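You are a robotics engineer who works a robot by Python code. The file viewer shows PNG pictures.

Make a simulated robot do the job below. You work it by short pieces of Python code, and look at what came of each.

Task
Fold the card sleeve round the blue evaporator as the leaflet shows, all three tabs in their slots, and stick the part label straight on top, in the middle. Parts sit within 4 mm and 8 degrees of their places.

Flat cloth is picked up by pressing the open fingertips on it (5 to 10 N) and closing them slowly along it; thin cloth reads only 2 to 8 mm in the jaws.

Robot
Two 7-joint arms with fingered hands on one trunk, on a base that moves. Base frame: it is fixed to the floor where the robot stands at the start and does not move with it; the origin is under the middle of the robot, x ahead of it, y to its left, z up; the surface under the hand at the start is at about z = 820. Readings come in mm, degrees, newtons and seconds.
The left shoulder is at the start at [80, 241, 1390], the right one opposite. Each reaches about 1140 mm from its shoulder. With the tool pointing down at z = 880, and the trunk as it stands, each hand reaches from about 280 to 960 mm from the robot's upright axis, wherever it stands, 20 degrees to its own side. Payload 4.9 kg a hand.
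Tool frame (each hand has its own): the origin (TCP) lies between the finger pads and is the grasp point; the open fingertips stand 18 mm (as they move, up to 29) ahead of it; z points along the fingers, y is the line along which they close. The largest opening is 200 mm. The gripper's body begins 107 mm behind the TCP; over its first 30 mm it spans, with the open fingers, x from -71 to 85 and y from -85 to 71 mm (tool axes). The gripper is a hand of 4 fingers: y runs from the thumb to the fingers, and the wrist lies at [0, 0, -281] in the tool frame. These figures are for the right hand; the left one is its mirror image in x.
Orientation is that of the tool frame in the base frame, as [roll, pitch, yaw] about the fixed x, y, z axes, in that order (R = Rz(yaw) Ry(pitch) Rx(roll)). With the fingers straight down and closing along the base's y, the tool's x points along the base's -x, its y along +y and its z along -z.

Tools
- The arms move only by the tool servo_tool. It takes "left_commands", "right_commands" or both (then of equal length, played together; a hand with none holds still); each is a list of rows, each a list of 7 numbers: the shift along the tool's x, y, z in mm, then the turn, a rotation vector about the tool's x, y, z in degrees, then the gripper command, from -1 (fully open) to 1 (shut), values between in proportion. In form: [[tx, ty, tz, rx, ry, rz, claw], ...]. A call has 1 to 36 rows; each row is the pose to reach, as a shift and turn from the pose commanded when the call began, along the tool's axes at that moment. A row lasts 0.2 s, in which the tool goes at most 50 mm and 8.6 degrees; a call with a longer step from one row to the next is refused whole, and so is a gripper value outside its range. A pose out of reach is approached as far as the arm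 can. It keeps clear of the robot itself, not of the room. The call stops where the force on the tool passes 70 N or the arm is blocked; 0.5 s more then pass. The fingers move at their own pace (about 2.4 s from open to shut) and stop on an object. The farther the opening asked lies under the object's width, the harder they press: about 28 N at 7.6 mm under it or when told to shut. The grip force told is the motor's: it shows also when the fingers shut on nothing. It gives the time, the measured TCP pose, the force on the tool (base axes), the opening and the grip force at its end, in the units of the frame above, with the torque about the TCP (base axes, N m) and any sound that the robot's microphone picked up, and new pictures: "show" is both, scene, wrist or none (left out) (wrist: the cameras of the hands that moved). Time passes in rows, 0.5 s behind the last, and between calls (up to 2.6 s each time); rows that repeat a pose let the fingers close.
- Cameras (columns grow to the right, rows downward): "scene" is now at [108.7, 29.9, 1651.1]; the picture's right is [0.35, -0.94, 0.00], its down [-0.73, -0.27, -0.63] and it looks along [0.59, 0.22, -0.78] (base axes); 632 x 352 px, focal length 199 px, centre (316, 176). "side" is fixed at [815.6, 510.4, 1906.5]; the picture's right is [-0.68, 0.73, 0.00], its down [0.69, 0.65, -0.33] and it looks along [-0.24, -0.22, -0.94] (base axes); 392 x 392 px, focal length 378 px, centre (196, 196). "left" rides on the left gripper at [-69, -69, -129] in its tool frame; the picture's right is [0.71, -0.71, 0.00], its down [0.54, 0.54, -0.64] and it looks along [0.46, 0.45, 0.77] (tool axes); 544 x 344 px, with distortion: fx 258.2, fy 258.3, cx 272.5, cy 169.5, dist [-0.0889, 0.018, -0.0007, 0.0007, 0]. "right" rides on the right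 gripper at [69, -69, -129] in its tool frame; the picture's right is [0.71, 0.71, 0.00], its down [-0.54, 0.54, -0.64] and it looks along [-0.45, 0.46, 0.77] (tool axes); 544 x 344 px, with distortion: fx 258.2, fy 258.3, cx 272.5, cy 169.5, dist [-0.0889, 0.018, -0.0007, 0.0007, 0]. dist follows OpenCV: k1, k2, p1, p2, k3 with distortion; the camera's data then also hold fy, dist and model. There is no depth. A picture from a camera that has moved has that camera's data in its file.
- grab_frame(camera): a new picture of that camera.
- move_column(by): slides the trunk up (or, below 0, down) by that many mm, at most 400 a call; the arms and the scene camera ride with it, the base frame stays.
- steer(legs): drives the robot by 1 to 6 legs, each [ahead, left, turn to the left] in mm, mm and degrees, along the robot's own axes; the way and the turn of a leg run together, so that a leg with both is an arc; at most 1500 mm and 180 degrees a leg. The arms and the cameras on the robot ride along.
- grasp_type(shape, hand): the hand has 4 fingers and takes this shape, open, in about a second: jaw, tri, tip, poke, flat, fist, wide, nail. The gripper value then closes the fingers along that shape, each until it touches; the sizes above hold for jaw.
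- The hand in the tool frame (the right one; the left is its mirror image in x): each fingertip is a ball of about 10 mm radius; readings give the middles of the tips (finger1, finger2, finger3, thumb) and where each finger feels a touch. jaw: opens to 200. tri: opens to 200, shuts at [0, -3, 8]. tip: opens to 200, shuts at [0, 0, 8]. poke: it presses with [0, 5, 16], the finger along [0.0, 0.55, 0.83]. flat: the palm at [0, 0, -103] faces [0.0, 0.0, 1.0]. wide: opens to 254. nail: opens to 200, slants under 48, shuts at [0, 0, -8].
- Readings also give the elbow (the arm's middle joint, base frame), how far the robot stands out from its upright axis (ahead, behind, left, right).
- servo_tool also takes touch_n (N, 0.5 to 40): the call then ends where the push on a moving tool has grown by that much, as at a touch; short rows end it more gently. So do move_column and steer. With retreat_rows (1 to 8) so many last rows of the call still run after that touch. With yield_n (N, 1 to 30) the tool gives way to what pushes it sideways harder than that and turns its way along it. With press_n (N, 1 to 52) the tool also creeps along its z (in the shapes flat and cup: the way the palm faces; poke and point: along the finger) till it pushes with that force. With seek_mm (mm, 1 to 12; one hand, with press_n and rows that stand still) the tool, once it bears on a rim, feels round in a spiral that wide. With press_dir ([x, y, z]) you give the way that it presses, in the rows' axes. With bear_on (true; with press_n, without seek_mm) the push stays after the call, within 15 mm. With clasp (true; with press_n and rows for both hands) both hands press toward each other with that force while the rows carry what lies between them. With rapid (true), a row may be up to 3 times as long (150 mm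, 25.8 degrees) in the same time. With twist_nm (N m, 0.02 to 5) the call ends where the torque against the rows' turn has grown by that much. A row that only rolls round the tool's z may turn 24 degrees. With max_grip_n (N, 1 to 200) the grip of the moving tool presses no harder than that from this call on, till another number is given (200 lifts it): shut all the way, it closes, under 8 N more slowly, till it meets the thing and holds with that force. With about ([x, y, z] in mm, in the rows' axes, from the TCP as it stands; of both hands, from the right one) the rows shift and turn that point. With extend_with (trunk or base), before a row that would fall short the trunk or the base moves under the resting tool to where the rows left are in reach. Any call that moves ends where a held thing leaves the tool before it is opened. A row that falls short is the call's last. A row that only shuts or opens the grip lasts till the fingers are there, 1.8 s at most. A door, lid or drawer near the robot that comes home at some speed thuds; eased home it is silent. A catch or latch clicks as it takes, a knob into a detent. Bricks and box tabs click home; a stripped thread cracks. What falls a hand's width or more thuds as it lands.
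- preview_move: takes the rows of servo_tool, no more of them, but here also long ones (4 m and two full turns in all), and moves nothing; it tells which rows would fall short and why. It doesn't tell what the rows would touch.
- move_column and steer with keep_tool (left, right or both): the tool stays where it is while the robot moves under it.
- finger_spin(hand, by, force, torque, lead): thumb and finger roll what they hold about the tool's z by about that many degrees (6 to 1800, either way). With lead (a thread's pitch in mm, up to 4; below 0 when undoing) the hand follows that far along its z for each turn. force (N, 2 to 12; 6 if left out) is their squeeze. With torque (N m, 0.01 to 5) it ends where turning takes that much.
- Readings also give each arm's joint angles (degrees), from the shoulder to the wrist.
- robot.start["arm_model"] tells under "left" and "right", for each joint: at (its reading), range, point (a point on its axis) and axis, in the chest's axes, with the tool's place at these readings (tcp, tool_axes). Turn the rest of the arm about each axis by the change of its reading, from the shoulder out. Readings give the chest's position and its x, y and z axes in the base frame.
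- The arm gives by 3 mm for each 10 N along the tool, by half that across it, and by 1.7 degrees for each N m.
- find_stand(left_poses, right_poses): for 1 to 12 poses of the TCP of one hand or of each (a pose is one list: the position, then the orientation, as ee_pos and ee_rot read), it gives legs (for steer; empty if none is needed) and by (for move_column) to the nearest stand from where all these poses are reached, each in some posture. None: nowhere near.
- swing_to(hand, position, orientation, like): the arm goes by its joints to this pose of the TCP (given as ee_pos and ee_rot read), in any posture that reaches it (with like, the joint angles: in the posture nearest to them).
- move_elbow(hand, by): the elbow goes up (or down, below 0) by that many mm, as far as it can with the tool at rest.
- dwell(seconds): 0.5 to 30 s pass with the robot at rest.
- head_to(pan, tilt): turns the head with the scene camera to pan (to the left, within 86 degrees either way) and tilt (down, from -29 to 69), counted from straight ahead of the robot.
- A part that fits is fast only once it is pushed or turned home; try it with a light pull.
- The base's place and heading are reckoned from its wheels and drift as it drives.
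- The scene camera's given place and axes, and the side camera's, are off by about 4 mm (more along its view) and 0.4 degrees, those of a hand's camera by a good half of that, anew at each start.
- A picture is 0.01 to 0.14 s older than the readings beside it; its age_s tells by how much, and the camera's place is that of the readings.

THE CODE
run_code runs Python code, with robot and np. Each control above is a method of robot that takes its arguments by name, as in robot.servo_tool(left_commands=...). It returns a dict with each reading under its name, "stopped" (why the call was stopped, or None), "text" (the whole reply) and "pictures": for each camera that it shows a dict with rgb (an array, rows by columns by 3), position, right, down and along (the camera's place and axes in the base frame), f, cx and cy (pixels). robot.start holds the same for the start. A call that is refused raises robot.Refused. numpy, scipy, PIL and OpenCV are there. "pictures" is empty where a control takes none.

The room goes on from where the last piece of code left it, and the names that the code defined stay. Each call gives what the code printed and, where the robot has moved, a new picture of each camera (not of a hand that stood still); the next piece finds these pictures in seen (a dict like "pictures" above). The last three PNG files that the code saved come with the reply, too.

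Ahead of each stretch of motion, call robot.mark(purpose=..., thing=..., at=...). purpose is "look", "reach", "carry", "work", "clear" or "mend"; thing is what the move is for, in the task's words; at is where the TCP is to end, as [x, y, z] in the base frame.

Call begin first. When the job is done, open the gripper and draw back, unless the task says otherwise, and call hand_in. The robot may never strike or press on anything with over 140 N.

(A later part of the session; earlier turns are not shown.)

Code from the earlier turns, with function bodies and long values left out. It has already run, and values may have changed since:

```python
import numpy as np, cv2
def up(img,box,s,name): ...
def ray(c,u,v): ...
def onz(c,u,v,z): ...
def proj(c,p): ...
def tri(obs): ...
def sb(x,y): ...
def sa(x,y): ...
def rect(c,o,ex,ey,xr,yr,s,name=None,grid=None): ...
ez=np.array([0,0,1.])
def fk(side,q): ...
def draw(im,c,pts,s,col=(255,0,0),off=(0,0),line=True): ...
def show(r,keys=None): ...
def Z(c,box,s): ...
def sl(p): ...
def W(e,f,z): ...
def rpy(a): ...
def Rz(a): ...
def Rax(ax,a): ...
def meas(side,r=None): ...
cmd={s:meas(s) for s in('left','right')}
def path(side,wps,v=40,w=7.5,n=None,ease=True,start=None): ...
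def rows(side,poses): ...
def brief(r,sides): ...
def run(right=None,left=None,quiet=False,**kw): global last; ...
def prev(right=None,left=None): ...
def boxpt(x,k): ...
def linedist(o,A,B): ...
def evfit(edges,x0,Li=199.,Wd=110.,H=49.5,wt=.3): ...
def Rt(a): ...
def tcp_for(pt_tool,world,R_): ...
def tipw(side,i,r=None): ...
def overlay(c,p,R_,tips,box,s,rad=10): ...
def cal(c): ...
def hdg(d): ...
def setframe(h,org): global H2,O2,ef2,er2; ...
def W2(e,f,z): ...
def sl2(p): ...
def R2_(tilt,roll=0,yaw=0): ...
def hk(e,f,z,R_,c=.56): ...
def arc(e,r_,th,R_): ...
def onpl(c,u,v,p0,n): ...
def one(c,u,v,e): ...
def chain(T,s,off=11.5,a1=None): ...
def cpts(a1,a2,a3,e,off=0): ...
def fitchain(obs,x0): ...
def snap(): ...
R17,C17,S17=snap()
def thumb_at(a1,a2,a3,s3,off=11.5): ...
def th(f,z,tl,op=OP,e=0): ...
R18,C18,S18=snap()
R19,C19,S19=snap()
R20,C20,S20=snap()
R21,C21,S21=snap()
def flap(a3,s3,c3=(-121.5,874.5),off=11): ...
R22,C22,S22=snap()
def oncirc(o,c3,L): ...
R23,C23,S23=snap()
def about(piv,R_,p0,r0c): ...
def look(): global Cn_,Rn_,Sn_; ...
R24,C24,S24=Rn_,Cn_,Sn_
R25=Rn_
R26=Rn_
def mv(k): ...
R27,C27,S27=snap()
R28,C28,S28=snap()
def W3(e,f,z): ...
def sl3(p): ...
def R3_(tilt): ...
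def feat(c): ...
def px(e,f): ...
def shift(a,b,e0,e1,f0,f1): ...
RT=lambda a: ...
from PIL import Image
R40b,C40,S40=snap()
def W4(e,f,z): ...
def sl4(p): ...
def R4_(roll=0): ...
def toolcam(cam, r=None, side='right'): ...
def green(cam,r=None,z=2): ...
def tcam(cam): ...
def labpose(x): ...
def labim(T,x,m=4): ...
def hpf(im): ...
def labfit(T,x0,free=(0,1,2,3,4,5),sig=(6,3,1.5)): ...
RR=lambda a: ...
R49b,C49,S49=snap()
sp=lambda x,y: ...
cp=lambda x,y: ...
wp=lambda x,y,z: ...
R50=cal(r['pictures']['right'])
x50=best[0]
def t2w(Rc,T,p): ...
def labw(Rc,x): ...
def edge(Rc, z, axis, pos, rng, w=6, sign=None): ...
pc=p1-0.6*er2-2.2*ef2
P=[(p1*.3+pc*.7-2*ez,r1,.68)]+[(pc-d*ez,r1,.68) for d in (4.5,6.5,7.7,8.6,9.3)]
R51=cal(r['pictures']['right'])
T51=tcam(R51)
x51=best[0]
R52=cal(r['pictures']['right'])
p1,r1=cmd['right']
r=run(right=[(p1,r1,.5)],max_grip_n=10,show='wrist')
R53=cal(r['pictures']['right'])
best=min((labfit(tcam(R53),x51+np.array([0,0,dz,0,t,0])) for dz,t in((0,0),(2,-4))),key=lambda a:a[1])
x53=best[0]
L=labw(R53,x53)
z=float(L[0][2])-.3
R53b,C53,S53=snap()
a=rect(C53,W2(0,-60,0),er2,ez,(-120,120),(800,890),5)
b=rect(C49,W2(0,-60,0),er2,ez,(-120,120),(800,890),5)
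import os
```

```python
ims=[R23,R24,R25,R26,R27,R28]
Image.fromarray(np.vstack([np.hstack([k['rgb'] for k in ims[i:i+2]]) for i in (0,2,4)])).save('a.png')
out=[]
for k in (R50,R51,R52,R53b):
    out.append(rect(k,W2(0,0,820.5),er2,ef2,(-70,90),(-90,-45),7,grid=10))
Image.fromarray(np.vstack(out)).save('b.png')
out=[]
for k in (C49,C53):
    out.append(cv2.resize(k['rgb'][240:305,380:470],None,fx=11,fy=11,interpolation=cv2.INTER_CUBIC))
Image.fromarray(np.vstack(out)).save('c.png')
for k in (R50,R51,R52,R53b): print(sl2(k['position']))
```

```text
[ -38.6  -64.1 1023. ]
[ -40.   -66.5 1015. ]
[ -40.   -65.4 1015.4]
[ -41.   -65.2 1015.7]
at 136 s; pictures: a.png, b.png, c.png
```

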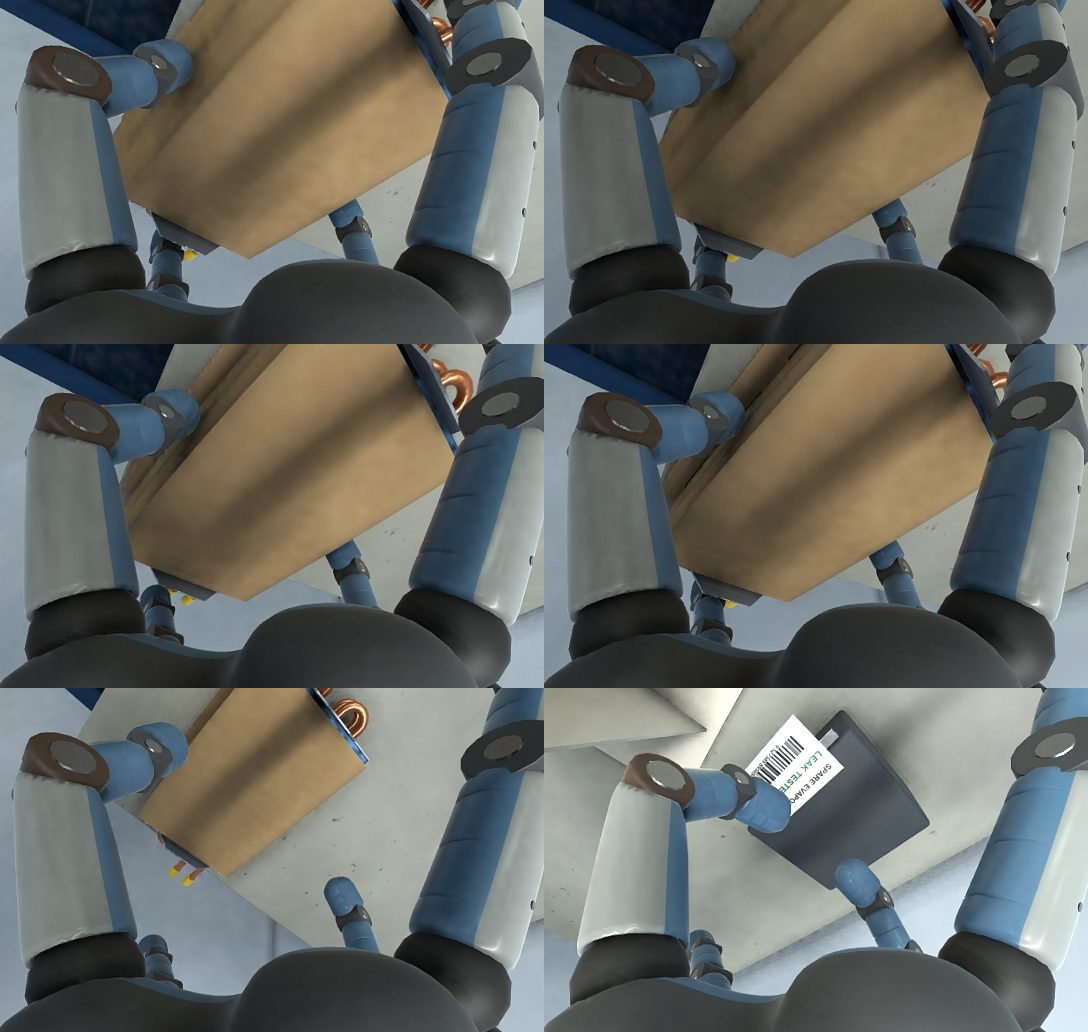

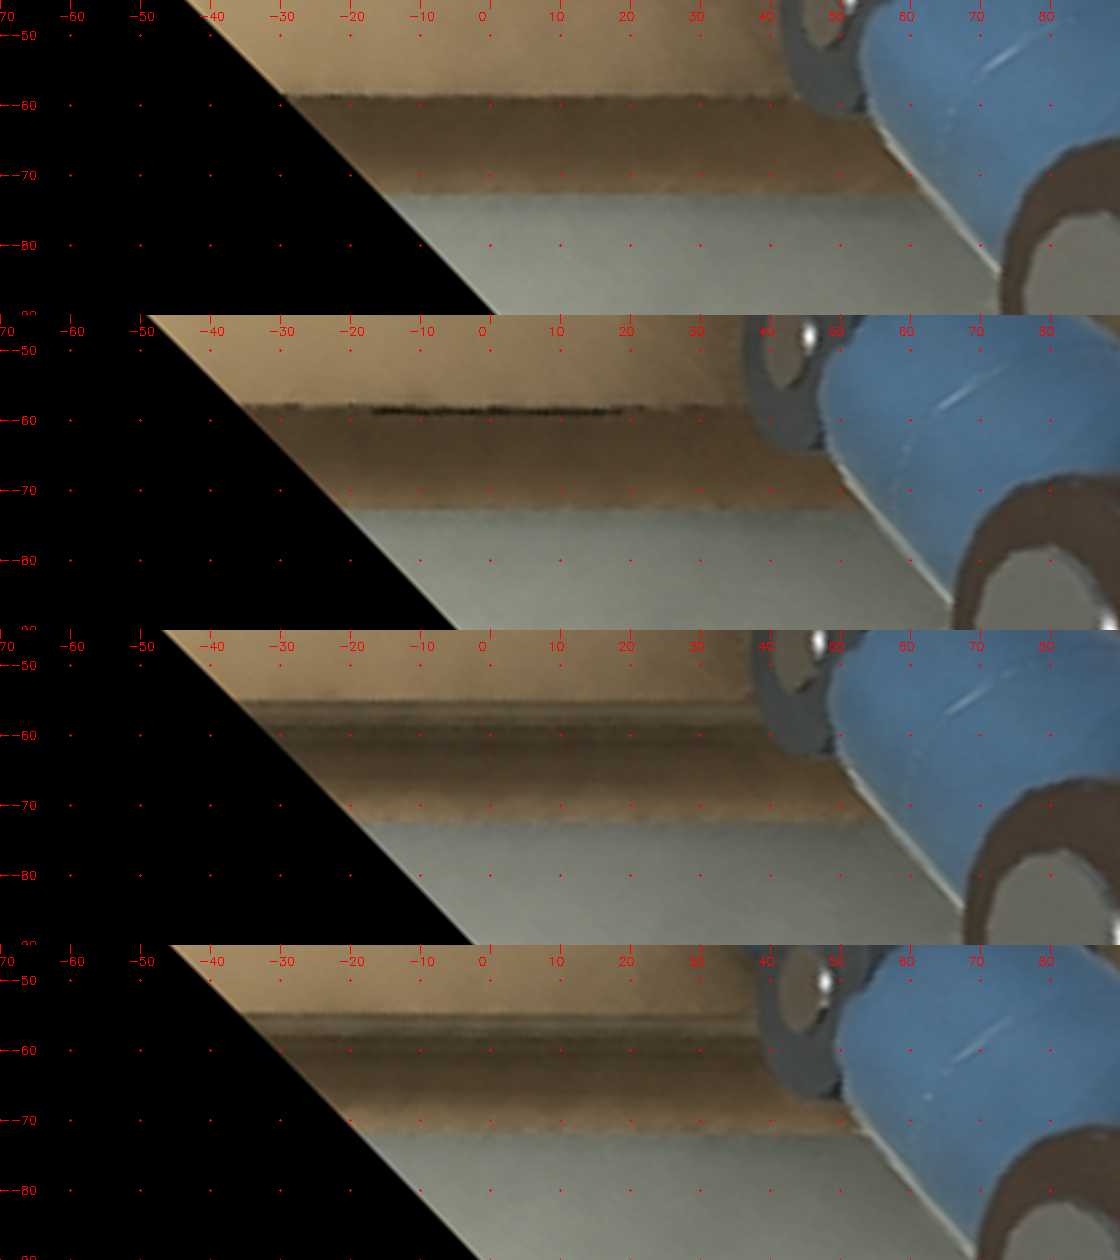

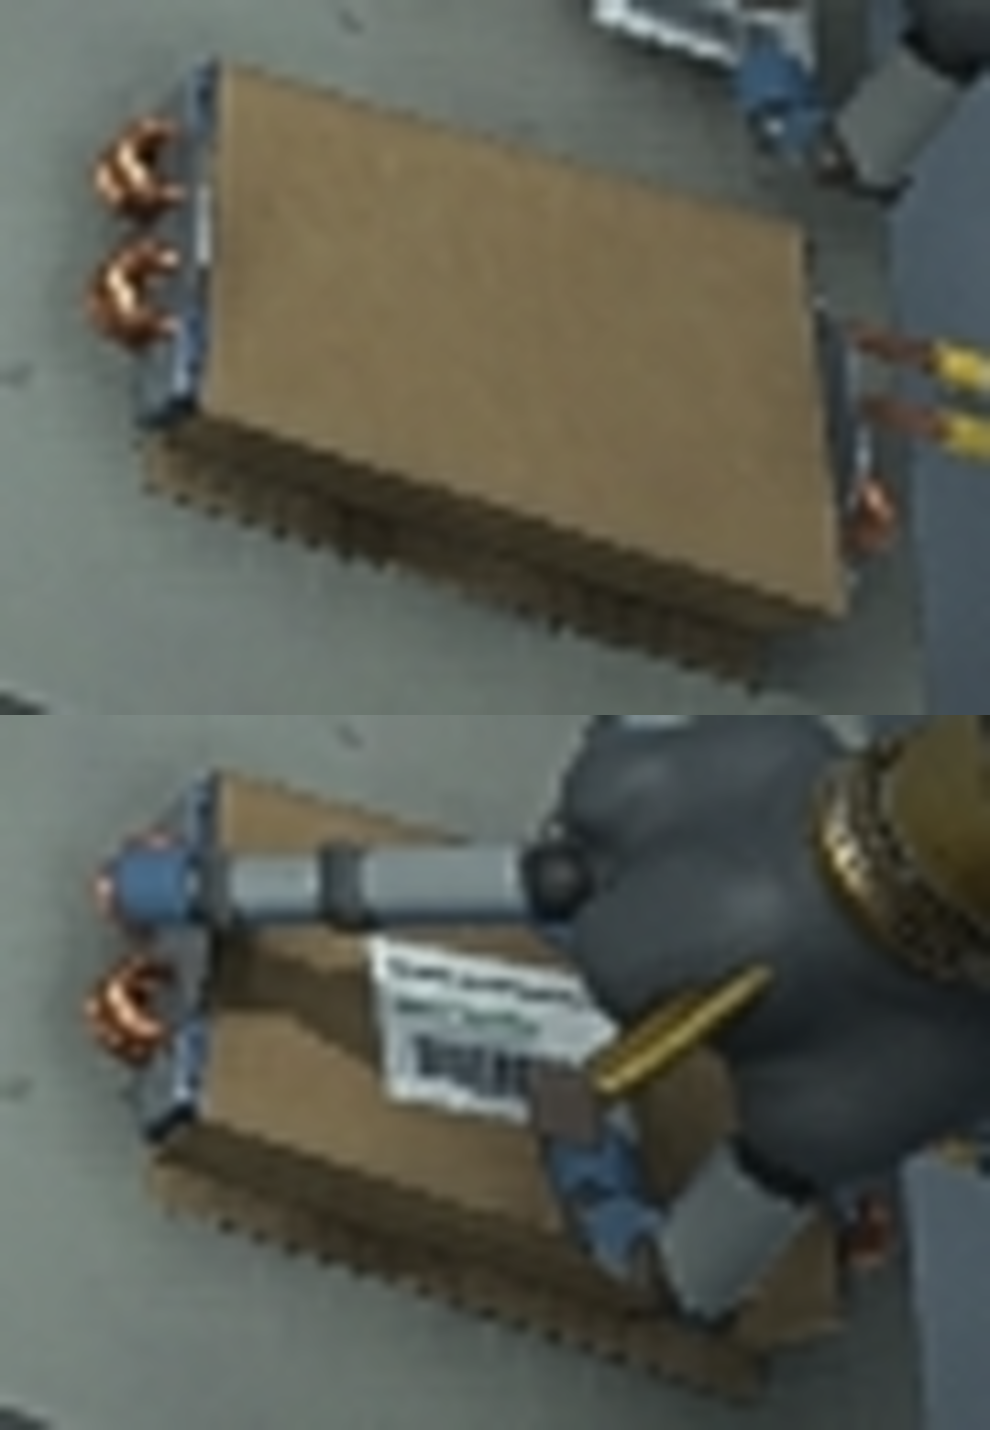

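```python
def same(k,ref,dz=0):
    d=dict(ref);d['rgb']=k['rgb'];d['position']=np.array(ref['position'])+dz*ez;return d
K=[same(R51,R51),same(R52,R51,-.7),same(R53b,R51,-.3)]
out=[cv2.convertScaleAbs(rect(k,W2(0,0,820.5),er2,ef2,(-45,45),(-78,-48),13,grid=5),alpha=1.7) for k in K]
Image.fromarray(np.vstack(out)).save('a.png')
out=[rect(k,W2(0,0,875.5),er2,ef2,(-110,130),(20,80),5,grid=10) for k in K]
Image.fromarray(np.vstack(out)).save('b.png')
for k in K:
    print('back',edge(k,875.5,1,59,(-55,-30,0,55,85)),'right',edge(k,875.5,0,97,(-40,-20,0,20,54),w=3))
    print('  front',edge(k,875.5,1,-59.5,(-30,-20,-10,0,10),w=2.5),'lip',edge(k,820.5,1,-72,(-10,10,30),w=3))
Image.fromarray(np.vstack([cv2.convertScaleAbs(cv2.resize(k['rgb'][0:130,100:290],None,fx=5,fy=5,interpolation=cv2.INTER_CUBIC),alpha=1.5) for k in (R26,R53b)])).save('c.png')
```

```text
back [(-55, 59.3), (-30, 59.3), (0, 59.3), (55, 59.2), (85, 59.2)] right [(-40, 97.5), (-20, 96.9), (0, 96.8), (20, 96.8), (54, 96.4)]
  front [(-30, -60.2), (-20, -60.4), (-10, -60.4), (0, -60.5), (10, -60.2)] lip [(-10, -72.8), (10, -72.6), (30, -72.4)]
back [(-55, 60.8), (-30, 60.4), (0, 60.2), (55, 59.6), (85, 59.3)] right [(-40, 97.6), (-20, 96.7), (0, 96.7), (20, 96.7), (54, 96.3)]
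  front [(-30, -59.2), (-20, -59.2), (-10, -59.2), (0, -59.3), (10, -61.4)] lip [(-10, -69.8), (10, -70.3), (30, -70.6)]
back [(-55, 60.0), (-30, 59.7), (0, 59.2), (55, 58.6), (85, 58.2)] right [(-40, 96.7), (-20, 95.4), (0, 95.4), (20, 95.5), (54, 95.0)]
  front [(-30, -59.5), (-20, -59.6), (-10, -59.7), (0, -59.7), (10, -59.6)] lip [(-10, -69.9), (10, -70.6), (30, -71.0)]
at 136 s; pictures: a.png, b.png, c.png
```

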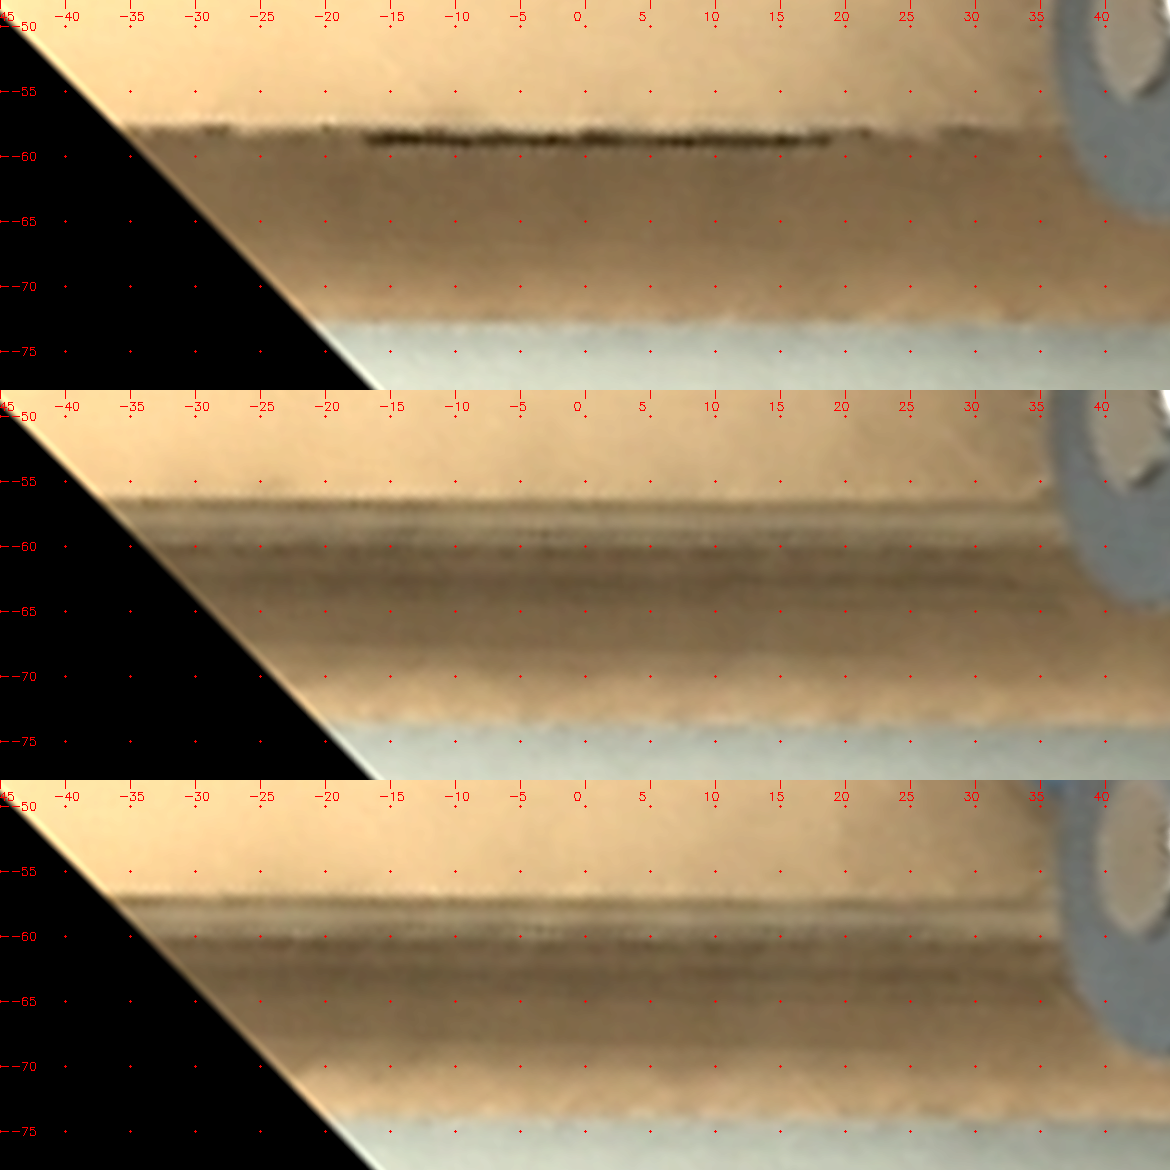

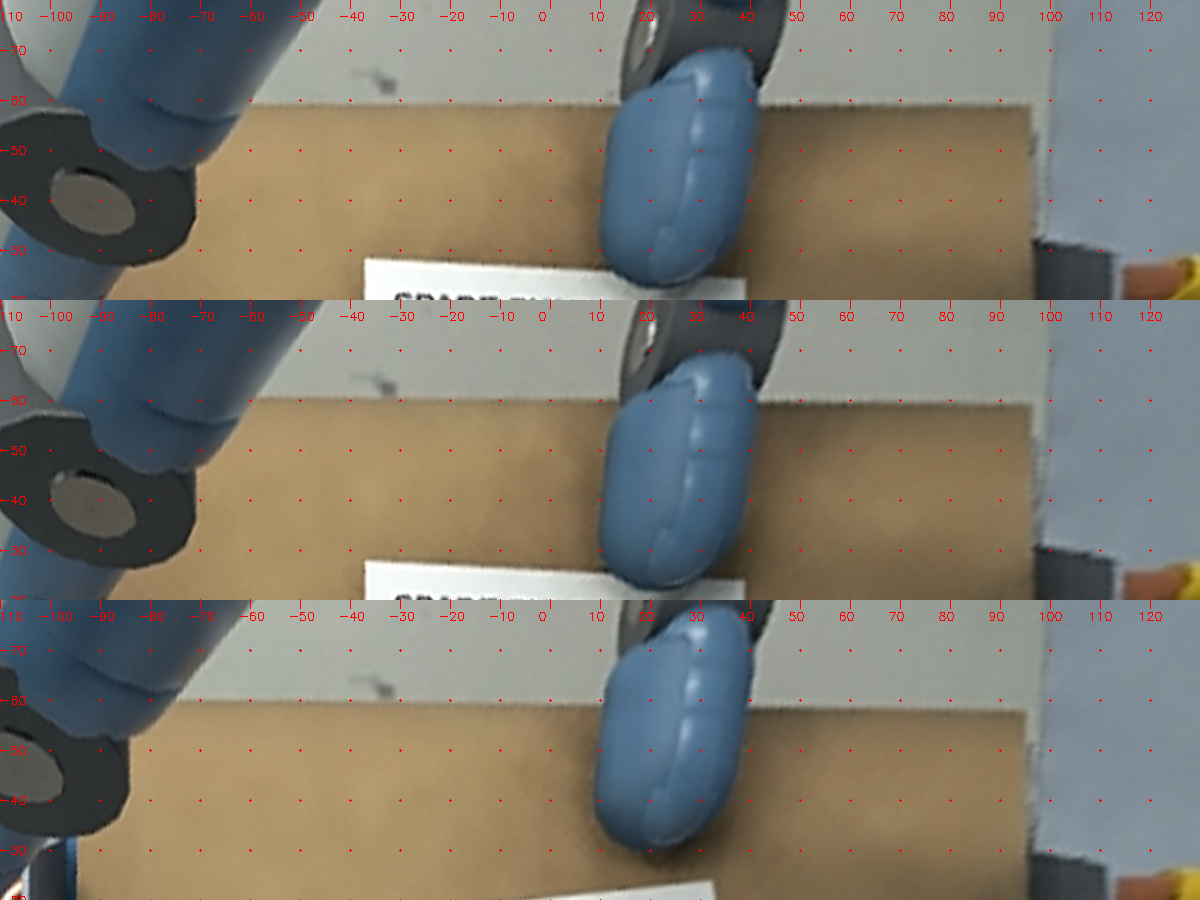

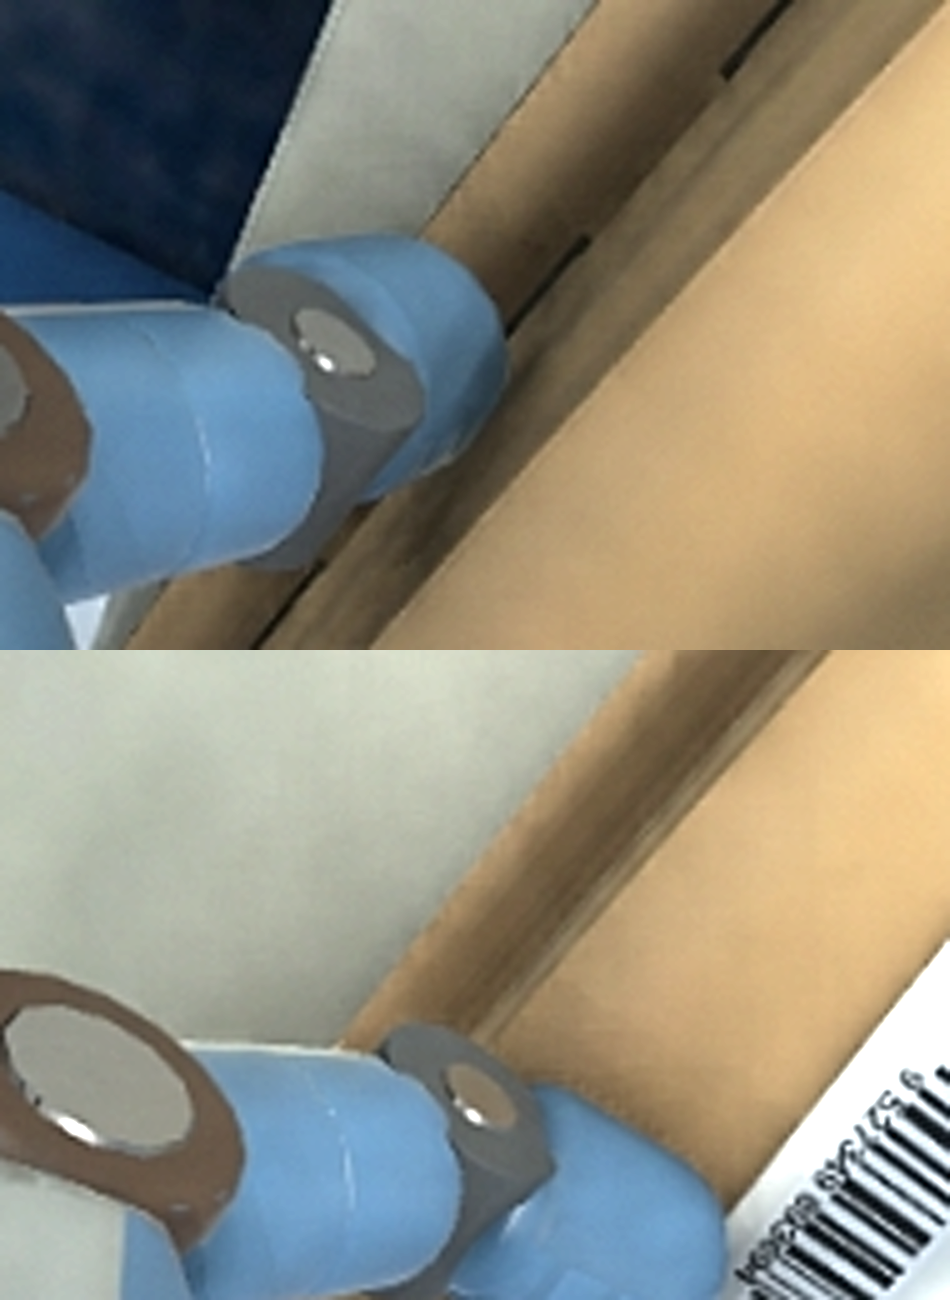

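```python
out=[cv2.convertScaleAbs(rect(k,W2(0,0,820.5),er2,ef2,(-130,130),(-100,-20),4.5,grid=20),alpha=1.8) for k in (C40,C49,C53)]
Image.fromarray(np.vstack(out)).save('a.png')
def crop(k,s=4,w=70,h=55,z=860):
    u,v=proj(k,np.array([W2(0,-20,z)]))[0].round().astype(int)
    im=np.pad(k['rgb'],((100,100),(100,100),(0,0)))
    return cv2.resize(im[v+100-h:v+100+h,u+100-w:u+100+w],None,fx=s,fy=s,interpolation=cv2.INTER_CUBIC)
Cs=[C17,C18,C19,C20,C21,C22,C23,Cn_,C24]
Image.fromarray(np.vstack([np.hstack([crop(k,3) for k in Cs[i:i+3]]) for i in (0,3,6)])).save('b.png')
ims=[R17,R18,R19,R20,R21,R22]
Image.fromarray(np.vstack([np.hstack([k['rgb'] for k in ims[i:i+2]]) for i in (0,2,4)])).save('c.png')
```

```text
at 136 s; pictures: a.png, b.png, c.png
```

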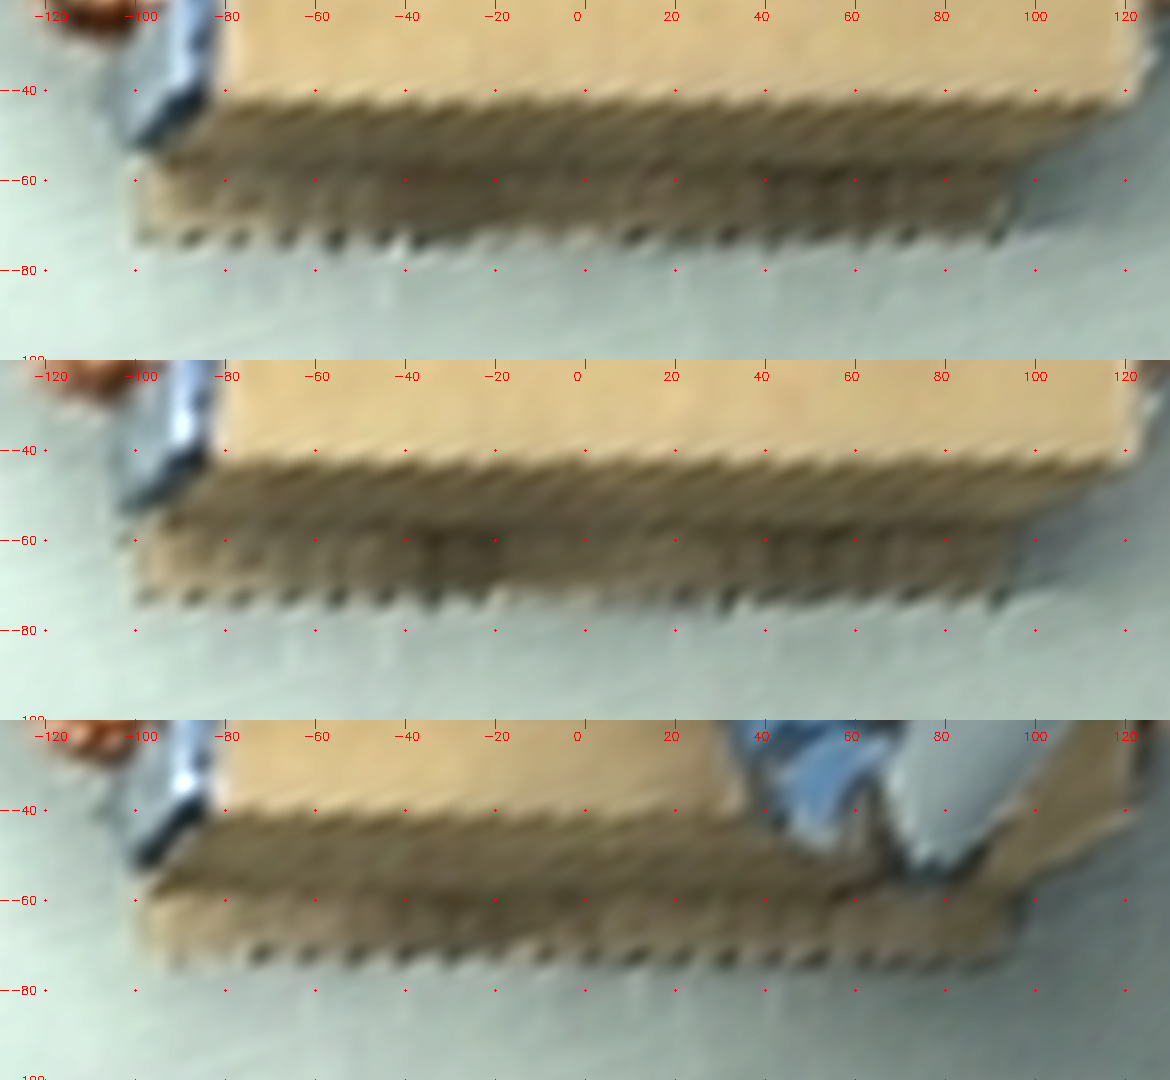

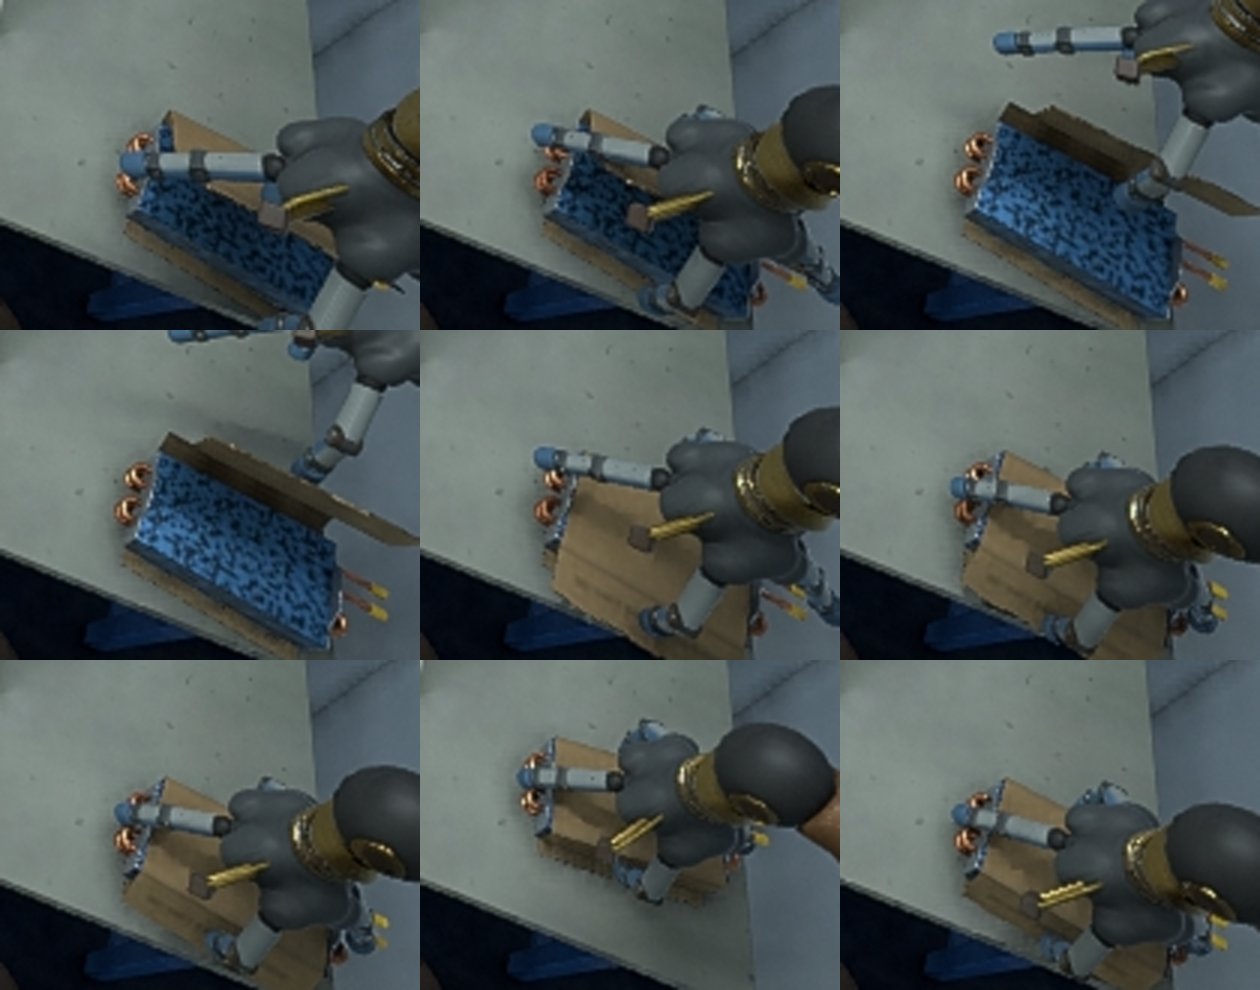

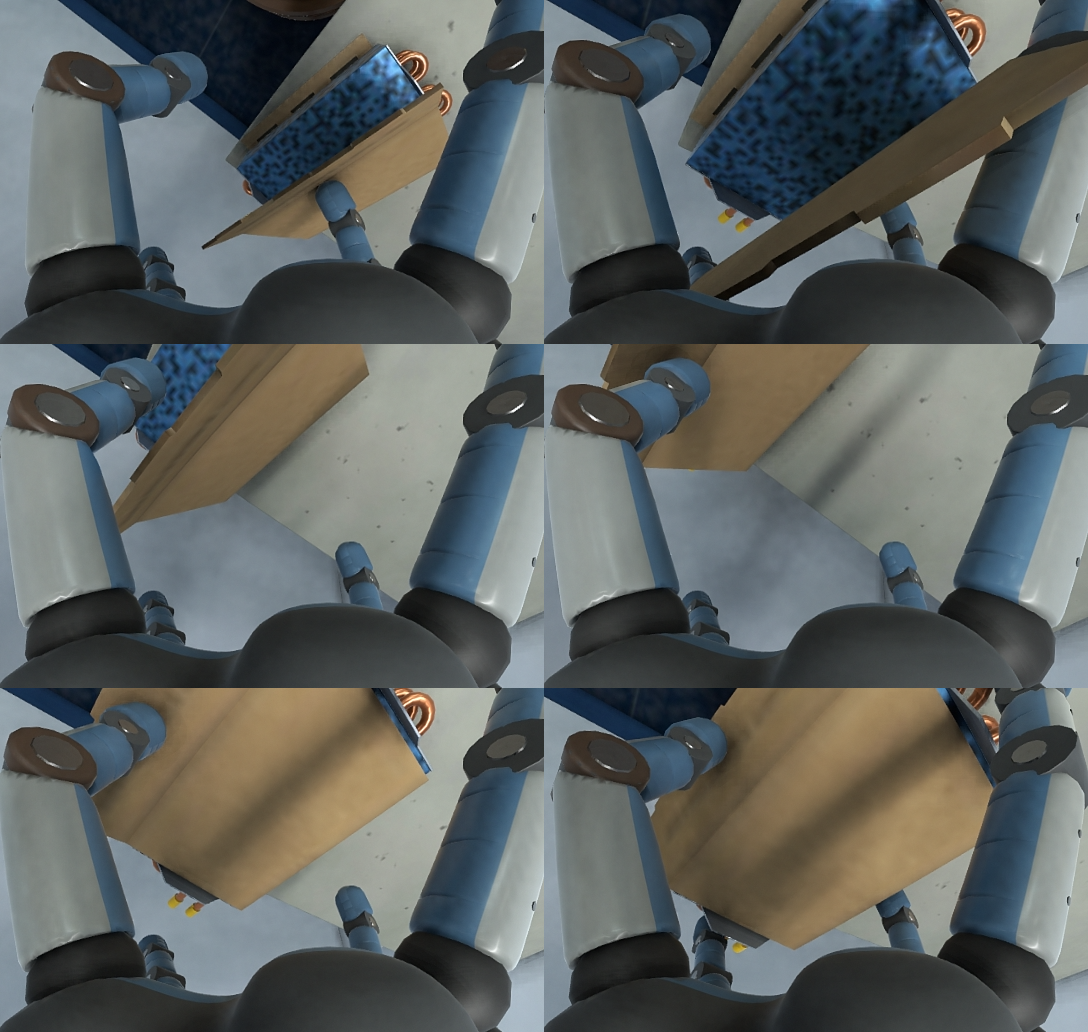

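```python
p1,r1=cmd['right']
robot.mark(purpose='mend',thing='part label',at=[float(x) for x in p1])
ra=Rax(ef2,-1.7)*r1;rb=Rax(ef2,-3.3)*r1
r=run(right=[(p1-.1*ez,ra,.5),(p1-.2*ez,rb,.5),(p1-.2*ez,rb,.62)],max_grip_n=2.5,show='wrist')
def report(Rc,starts,name='a.png'):
    T=tcam(Rc);best=min((labfit(T,s) for s in starts),key=lambda a:a[1]);x=best[0];print('fit',best)
    L=labw(Rc,x);print('label',[l.tolist() for l in L])
    z=float(L[0][2])-.3
    b=edge(Rc,z,1,60,(-55,-30,-5,60,85));f=edge(Rc,z,1,-58.5,(-28,-20,-10,0),w=2.5)
    l=edge(Rc,z,0,-94,(6,12,18),w=2.5);rr=edge(Rc,z,0,96,(-20,0,20,54),w=3)
    print('back',b,'\nfront',f,'\nleft',l,'right',rr)
    rect(Rc,W2(0,0,z),er2,ef2,(-130,130),(-90,90),5,name,grid=10)
    return x,L
R54=cal(r['pictures']['right'])
x54,L54=report(R54,[[-19.5,-5.3,2.5,-6.3,0,1],[-19,-2,1.5,-3,0,0],[-18,0,1.3,0,0,0]])
```

```text
t 136.9 stopped: None
right pos [720.5   5.8 879.4] sl [  8.5  88.4 879.4] rot [-179.9, -0.7, 128.0] F(r,f,z) [0.8 0.4 1.7] M [-0.01, 0.0, 0.02] open 45.5 grip 2.6
   tips [[143.0, 0.3, -10.7], [-0.2, 31.0, -7.6], [-139.8, -0.2, -8.0], [-0.5, -31.4, -7.2]] q [79.0, 69.0, -116.7, 132.5, 57.0, -85.5, 56.0] elbow [717.1, -409.3, 1212.7]
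   | right_touch: [-, [-4.4, 26.0, 1.8], -, [-4.8, -25.3, 1.6]]
   | right joints allow a turn about the tool's z of: [140.0, -260.0]
fit (array([-20.7,   0.3,   2.7,  -0.2,   0.1,  -0.1]), 0.24)
label [[-3.5174316194866497, 1.328205732822822, 877.4554197501484], [-41.19466323787873, -24.14533016136823, 877.9685274991239], [34.786124740325974, -23.194268907637294, 876.9344462102443], [34.15979999890537, 26.80174162701378, 876.942312001173], [-41.82098797929926, 25.850680373282938, 877.9763932900526]]
back [(-55, 60.8), (-30, 60.8), (-5, 60.6), (60, 60.3), (85, 60.4)] 
front [(-28, -58.6), (-20, -58.6), (-10, -58.6), (0, -58.7)] 
left [(6, -94.8), (12, -94.8), (18, -94.8)] right [(-20, 95.8), (0, 95.8), (20, 96.0), (54, 95.8)]
at 137 s; pictures: scene, right, side, a.png
```

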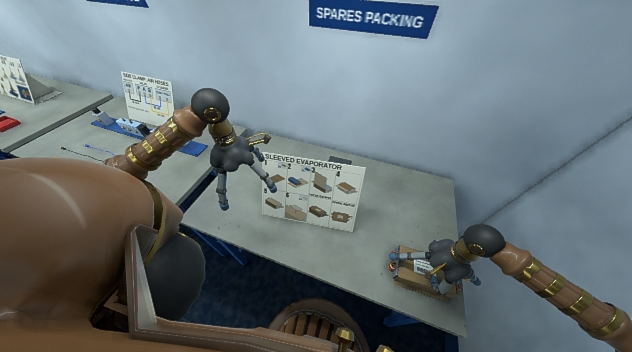

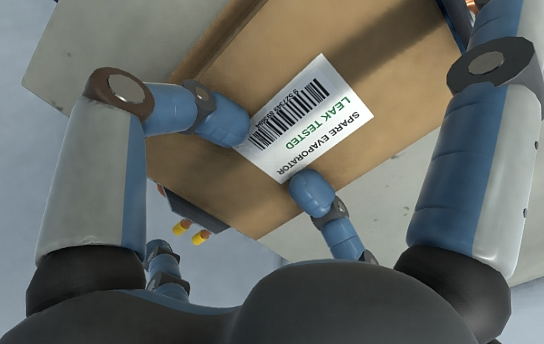

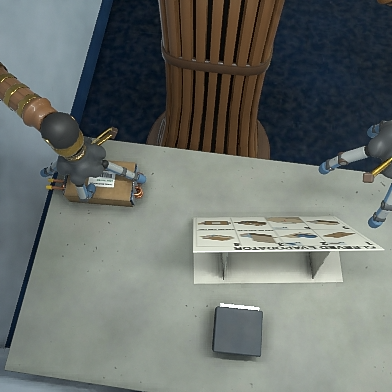

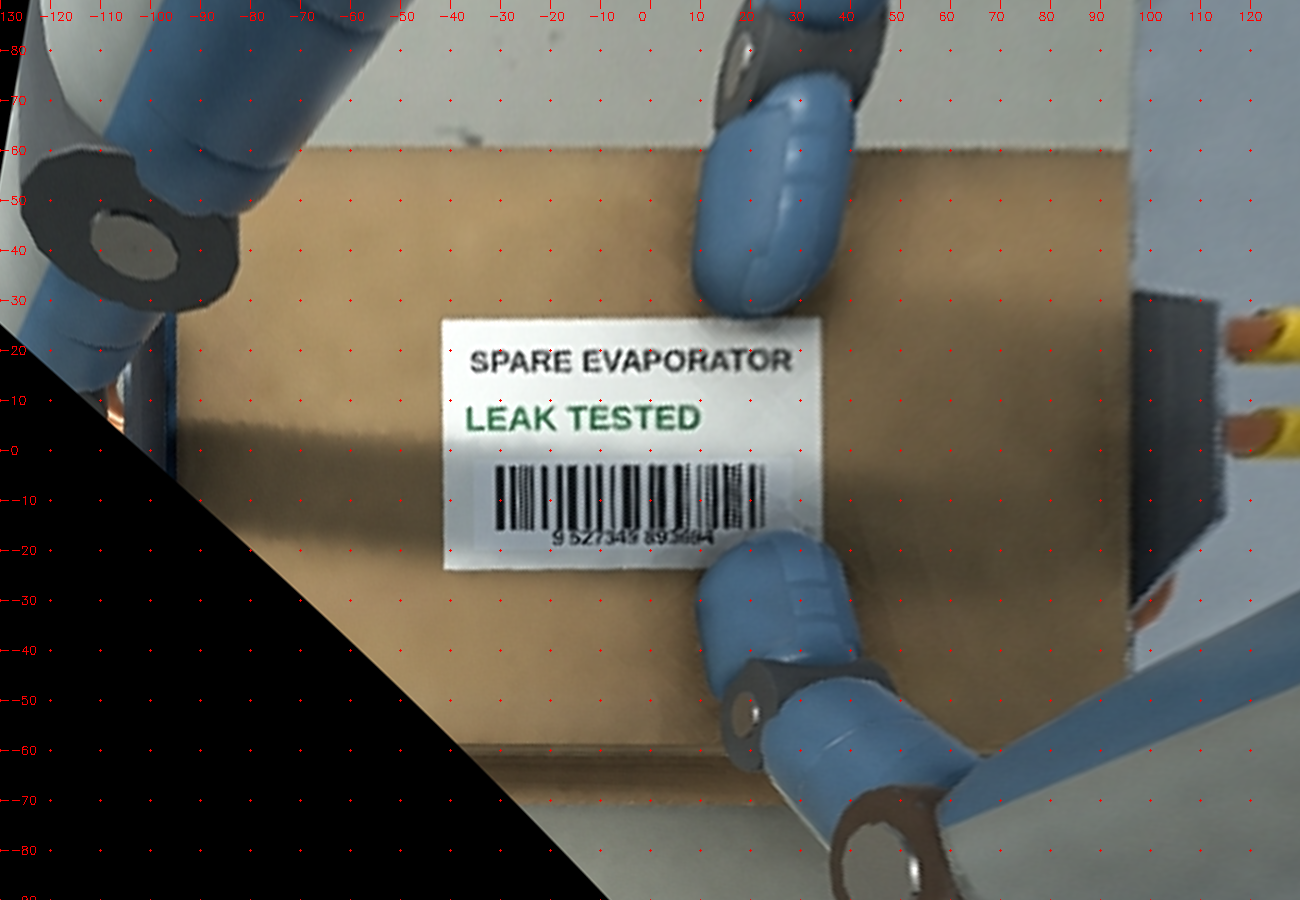

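```python
p1,r1=cmd['right']
piv=p1-20.7*er2
pe,re_=about(piv,Rz(-0.9),p1,r1);pe=pe+4.2*er2-0.3*ef2-0.3*ez
robot.mark(purpose='mend',thing='part label',at=[float(x) for x in pe])
r=run(right=[((p1+pe)/2,Rz(-.45)*r1,.62),(pe,re_,.62)],show='wrist')
R55=cal(r['pictures']['right'])
x55,L55=report(R55,[x54])
```

```text
t 137.8 stopped: None
right pos [722.2   3.1 879.2] sl [ 11.6  87.8 879.2] rot [180.0, -0.4, 127.2] F(r,f,z) [-2.8  2.3  2.9] M [0.01, -0.02, 0.03] open 43.5 grip 2.0
   tips [[135.7, -0.2, -5.3], [1.5, 30.0, -8.4], [-138.1, 0.8, -7.1], [-0.4, -32.6, -7.3]] q [79.5, 69.1, -116.8, 132.6, 56.7, -85.6, 56.4] elbow [713.9, -413.4, 1210.1]
   | right_touch: [-, [-2.9, 24.0, 2.1], -, [2.9, -27.2, 1.5]]
   | right joints allow a turn about the tool's z of: [140.0, -260.0]
fit (array([-22.3,  -1.4,   2.4,  -0.6,   0.4,   0.1]), 0.24)
label [[-0.9975743563235207, 0.03486387626073656, 876.5536862342133], [-38.830855031708595, -25.211646150895746, 877.0220718767848], [37.157756437641986, -24.718288554232384, 876.0924358765329], [36.83570631906163, 25.281373903417304, 876.0853005916416], [-39.15290515028896, 24.788016306753946, 877.0149365918935]]
back [(-55, 59.7), (-30, 59.5), (-5, 59.5), (60, 59.1), (85, 58.8)] 
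front [(-28, -59.8), (-20, -59.8), (-10, -59.9), (0, -59.9)] 
left [(6, -92.3), (12, -92.2), (18, -92.2)] right [(-20, 98.3), (0, 98.1), (20, 98.3), (54, 98.2)]
at 138 s; pictures: scene, side, a.png
```

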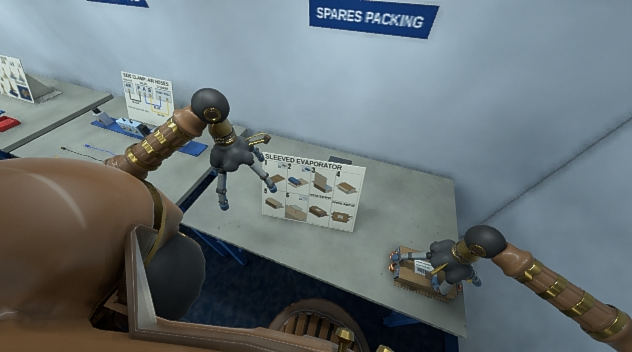

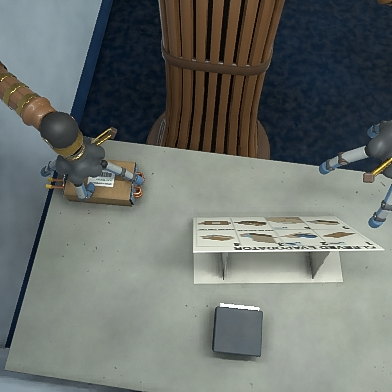

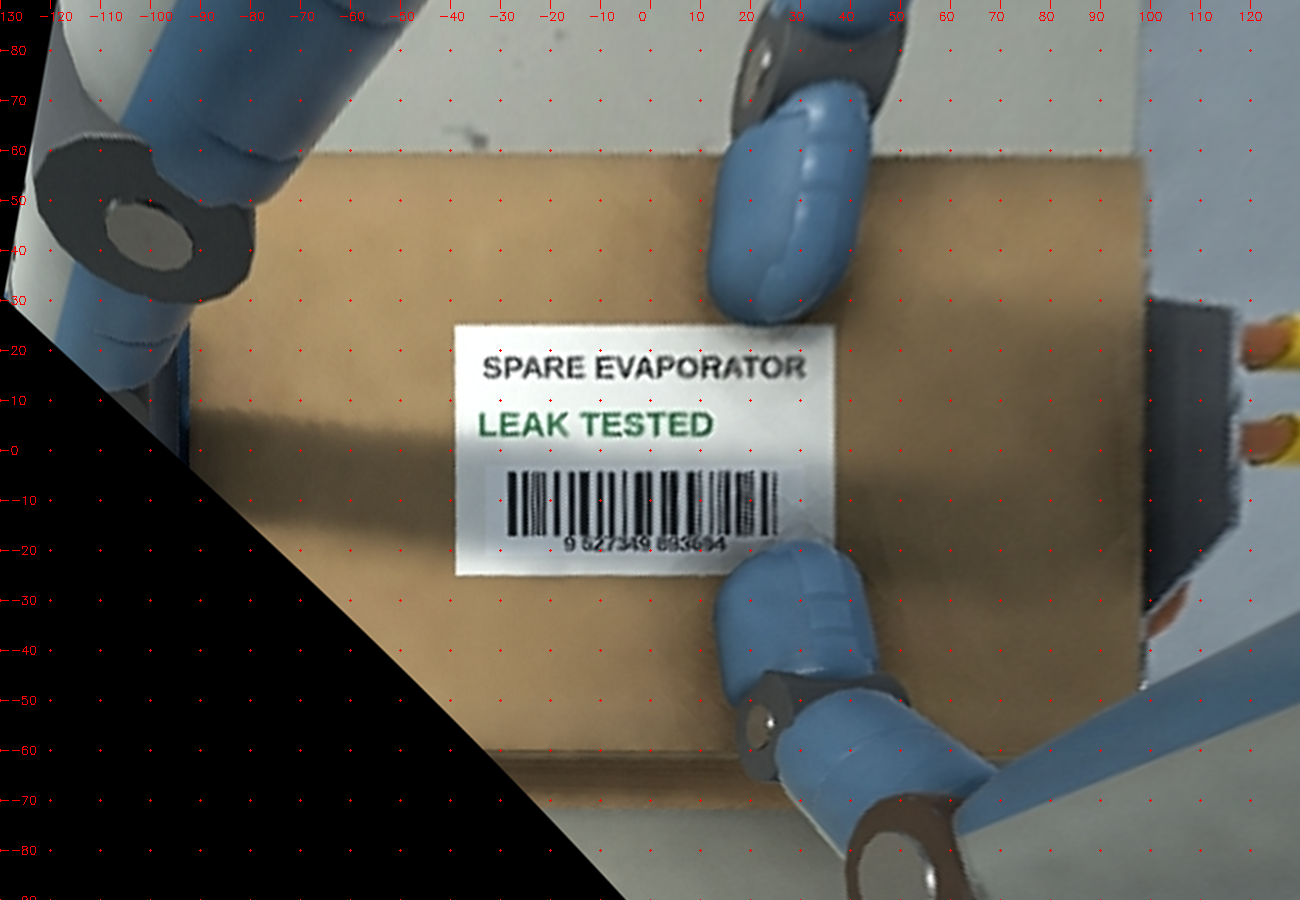

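```python
p1,r1=cmd['right']
pe=p1+3.5*er2+0.3*ef2+0.35*ez
robot.mark(purpose='mend',thing='part label',at=[float(x) for x in pe])
r=run(right=[(p1+1.5*er2+.3*ef2+.35*ez,r1,.62),(pe,r1,.62)],show='wrist')
R56=cal(r['pictures']['right'])
x56,L56=report(R56,[x55,x55+[-2,0,0,0,0,0]])
F=np.array(r['right_wrist_force']);print(F@er2,F@ef2,F[2])
```

```text
t 138.5 stopped: None
right pos [724.5   0.2 880.7] sl [ 15.3  87.4 880.7] rot [180.0, -0.4, 127.2] F(r,f,z) [-3.9  1.7  3.4] M [-0.01, -0.05, 0.0] open 43.0 grip 2.1
   tips [[135.4, 0.5, -6.0], [1.4, 28.6, -8.3], [-134.2, 0.1, -4.3], [0.4, -32.8, -7.4]] q [79.8, 69.3, -116.7, 132.4, 56.9, -85.4, 55.9] elbow [711.9, -415.1, 1213.4]
   | right_touch: [[122.2, 0.8, -8.7], [-1.6, 23.3, 2.9], -, [1.2, -27.4, 2.1]]
   | right joints allow a turn about the tool's z of: [140.0, -260.0]
fit (array([-22.4,  -2. ,   2.6,  -0.5,   0.4,   0.1]), 0.25)
label [[2.2235341737399406, 0.6797400947969963, 877.9551871171301], [-35.6752494374242, -24.47000376400468, 878.3816755536642], [40.31546057259482, -24.17073762232497, 877.4424181456551], [40.12231778490408, 25.82948395359867, 877.528698680596], [-35.86839222511494, 25.530217811918963, 878.4679560886051]]
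back [(-55, 60.6), (-30, 60.4), (-5, 60.1), (60, 59.6), (85, 59.2)] 
front [(-28, -58.9), (-20, -59.0), (-10, -59.1), (0, -59.3)] 
left [(6, -95.5), (12, -95.6), (18, -94.8)] right [(-20, 98.1), (0, 96.1), (20, 98.3), (54, 95.9)]
-4.086555504678022 1.2450157055980298 3.4
at 139 s; pictures: scene, side, a.png
```

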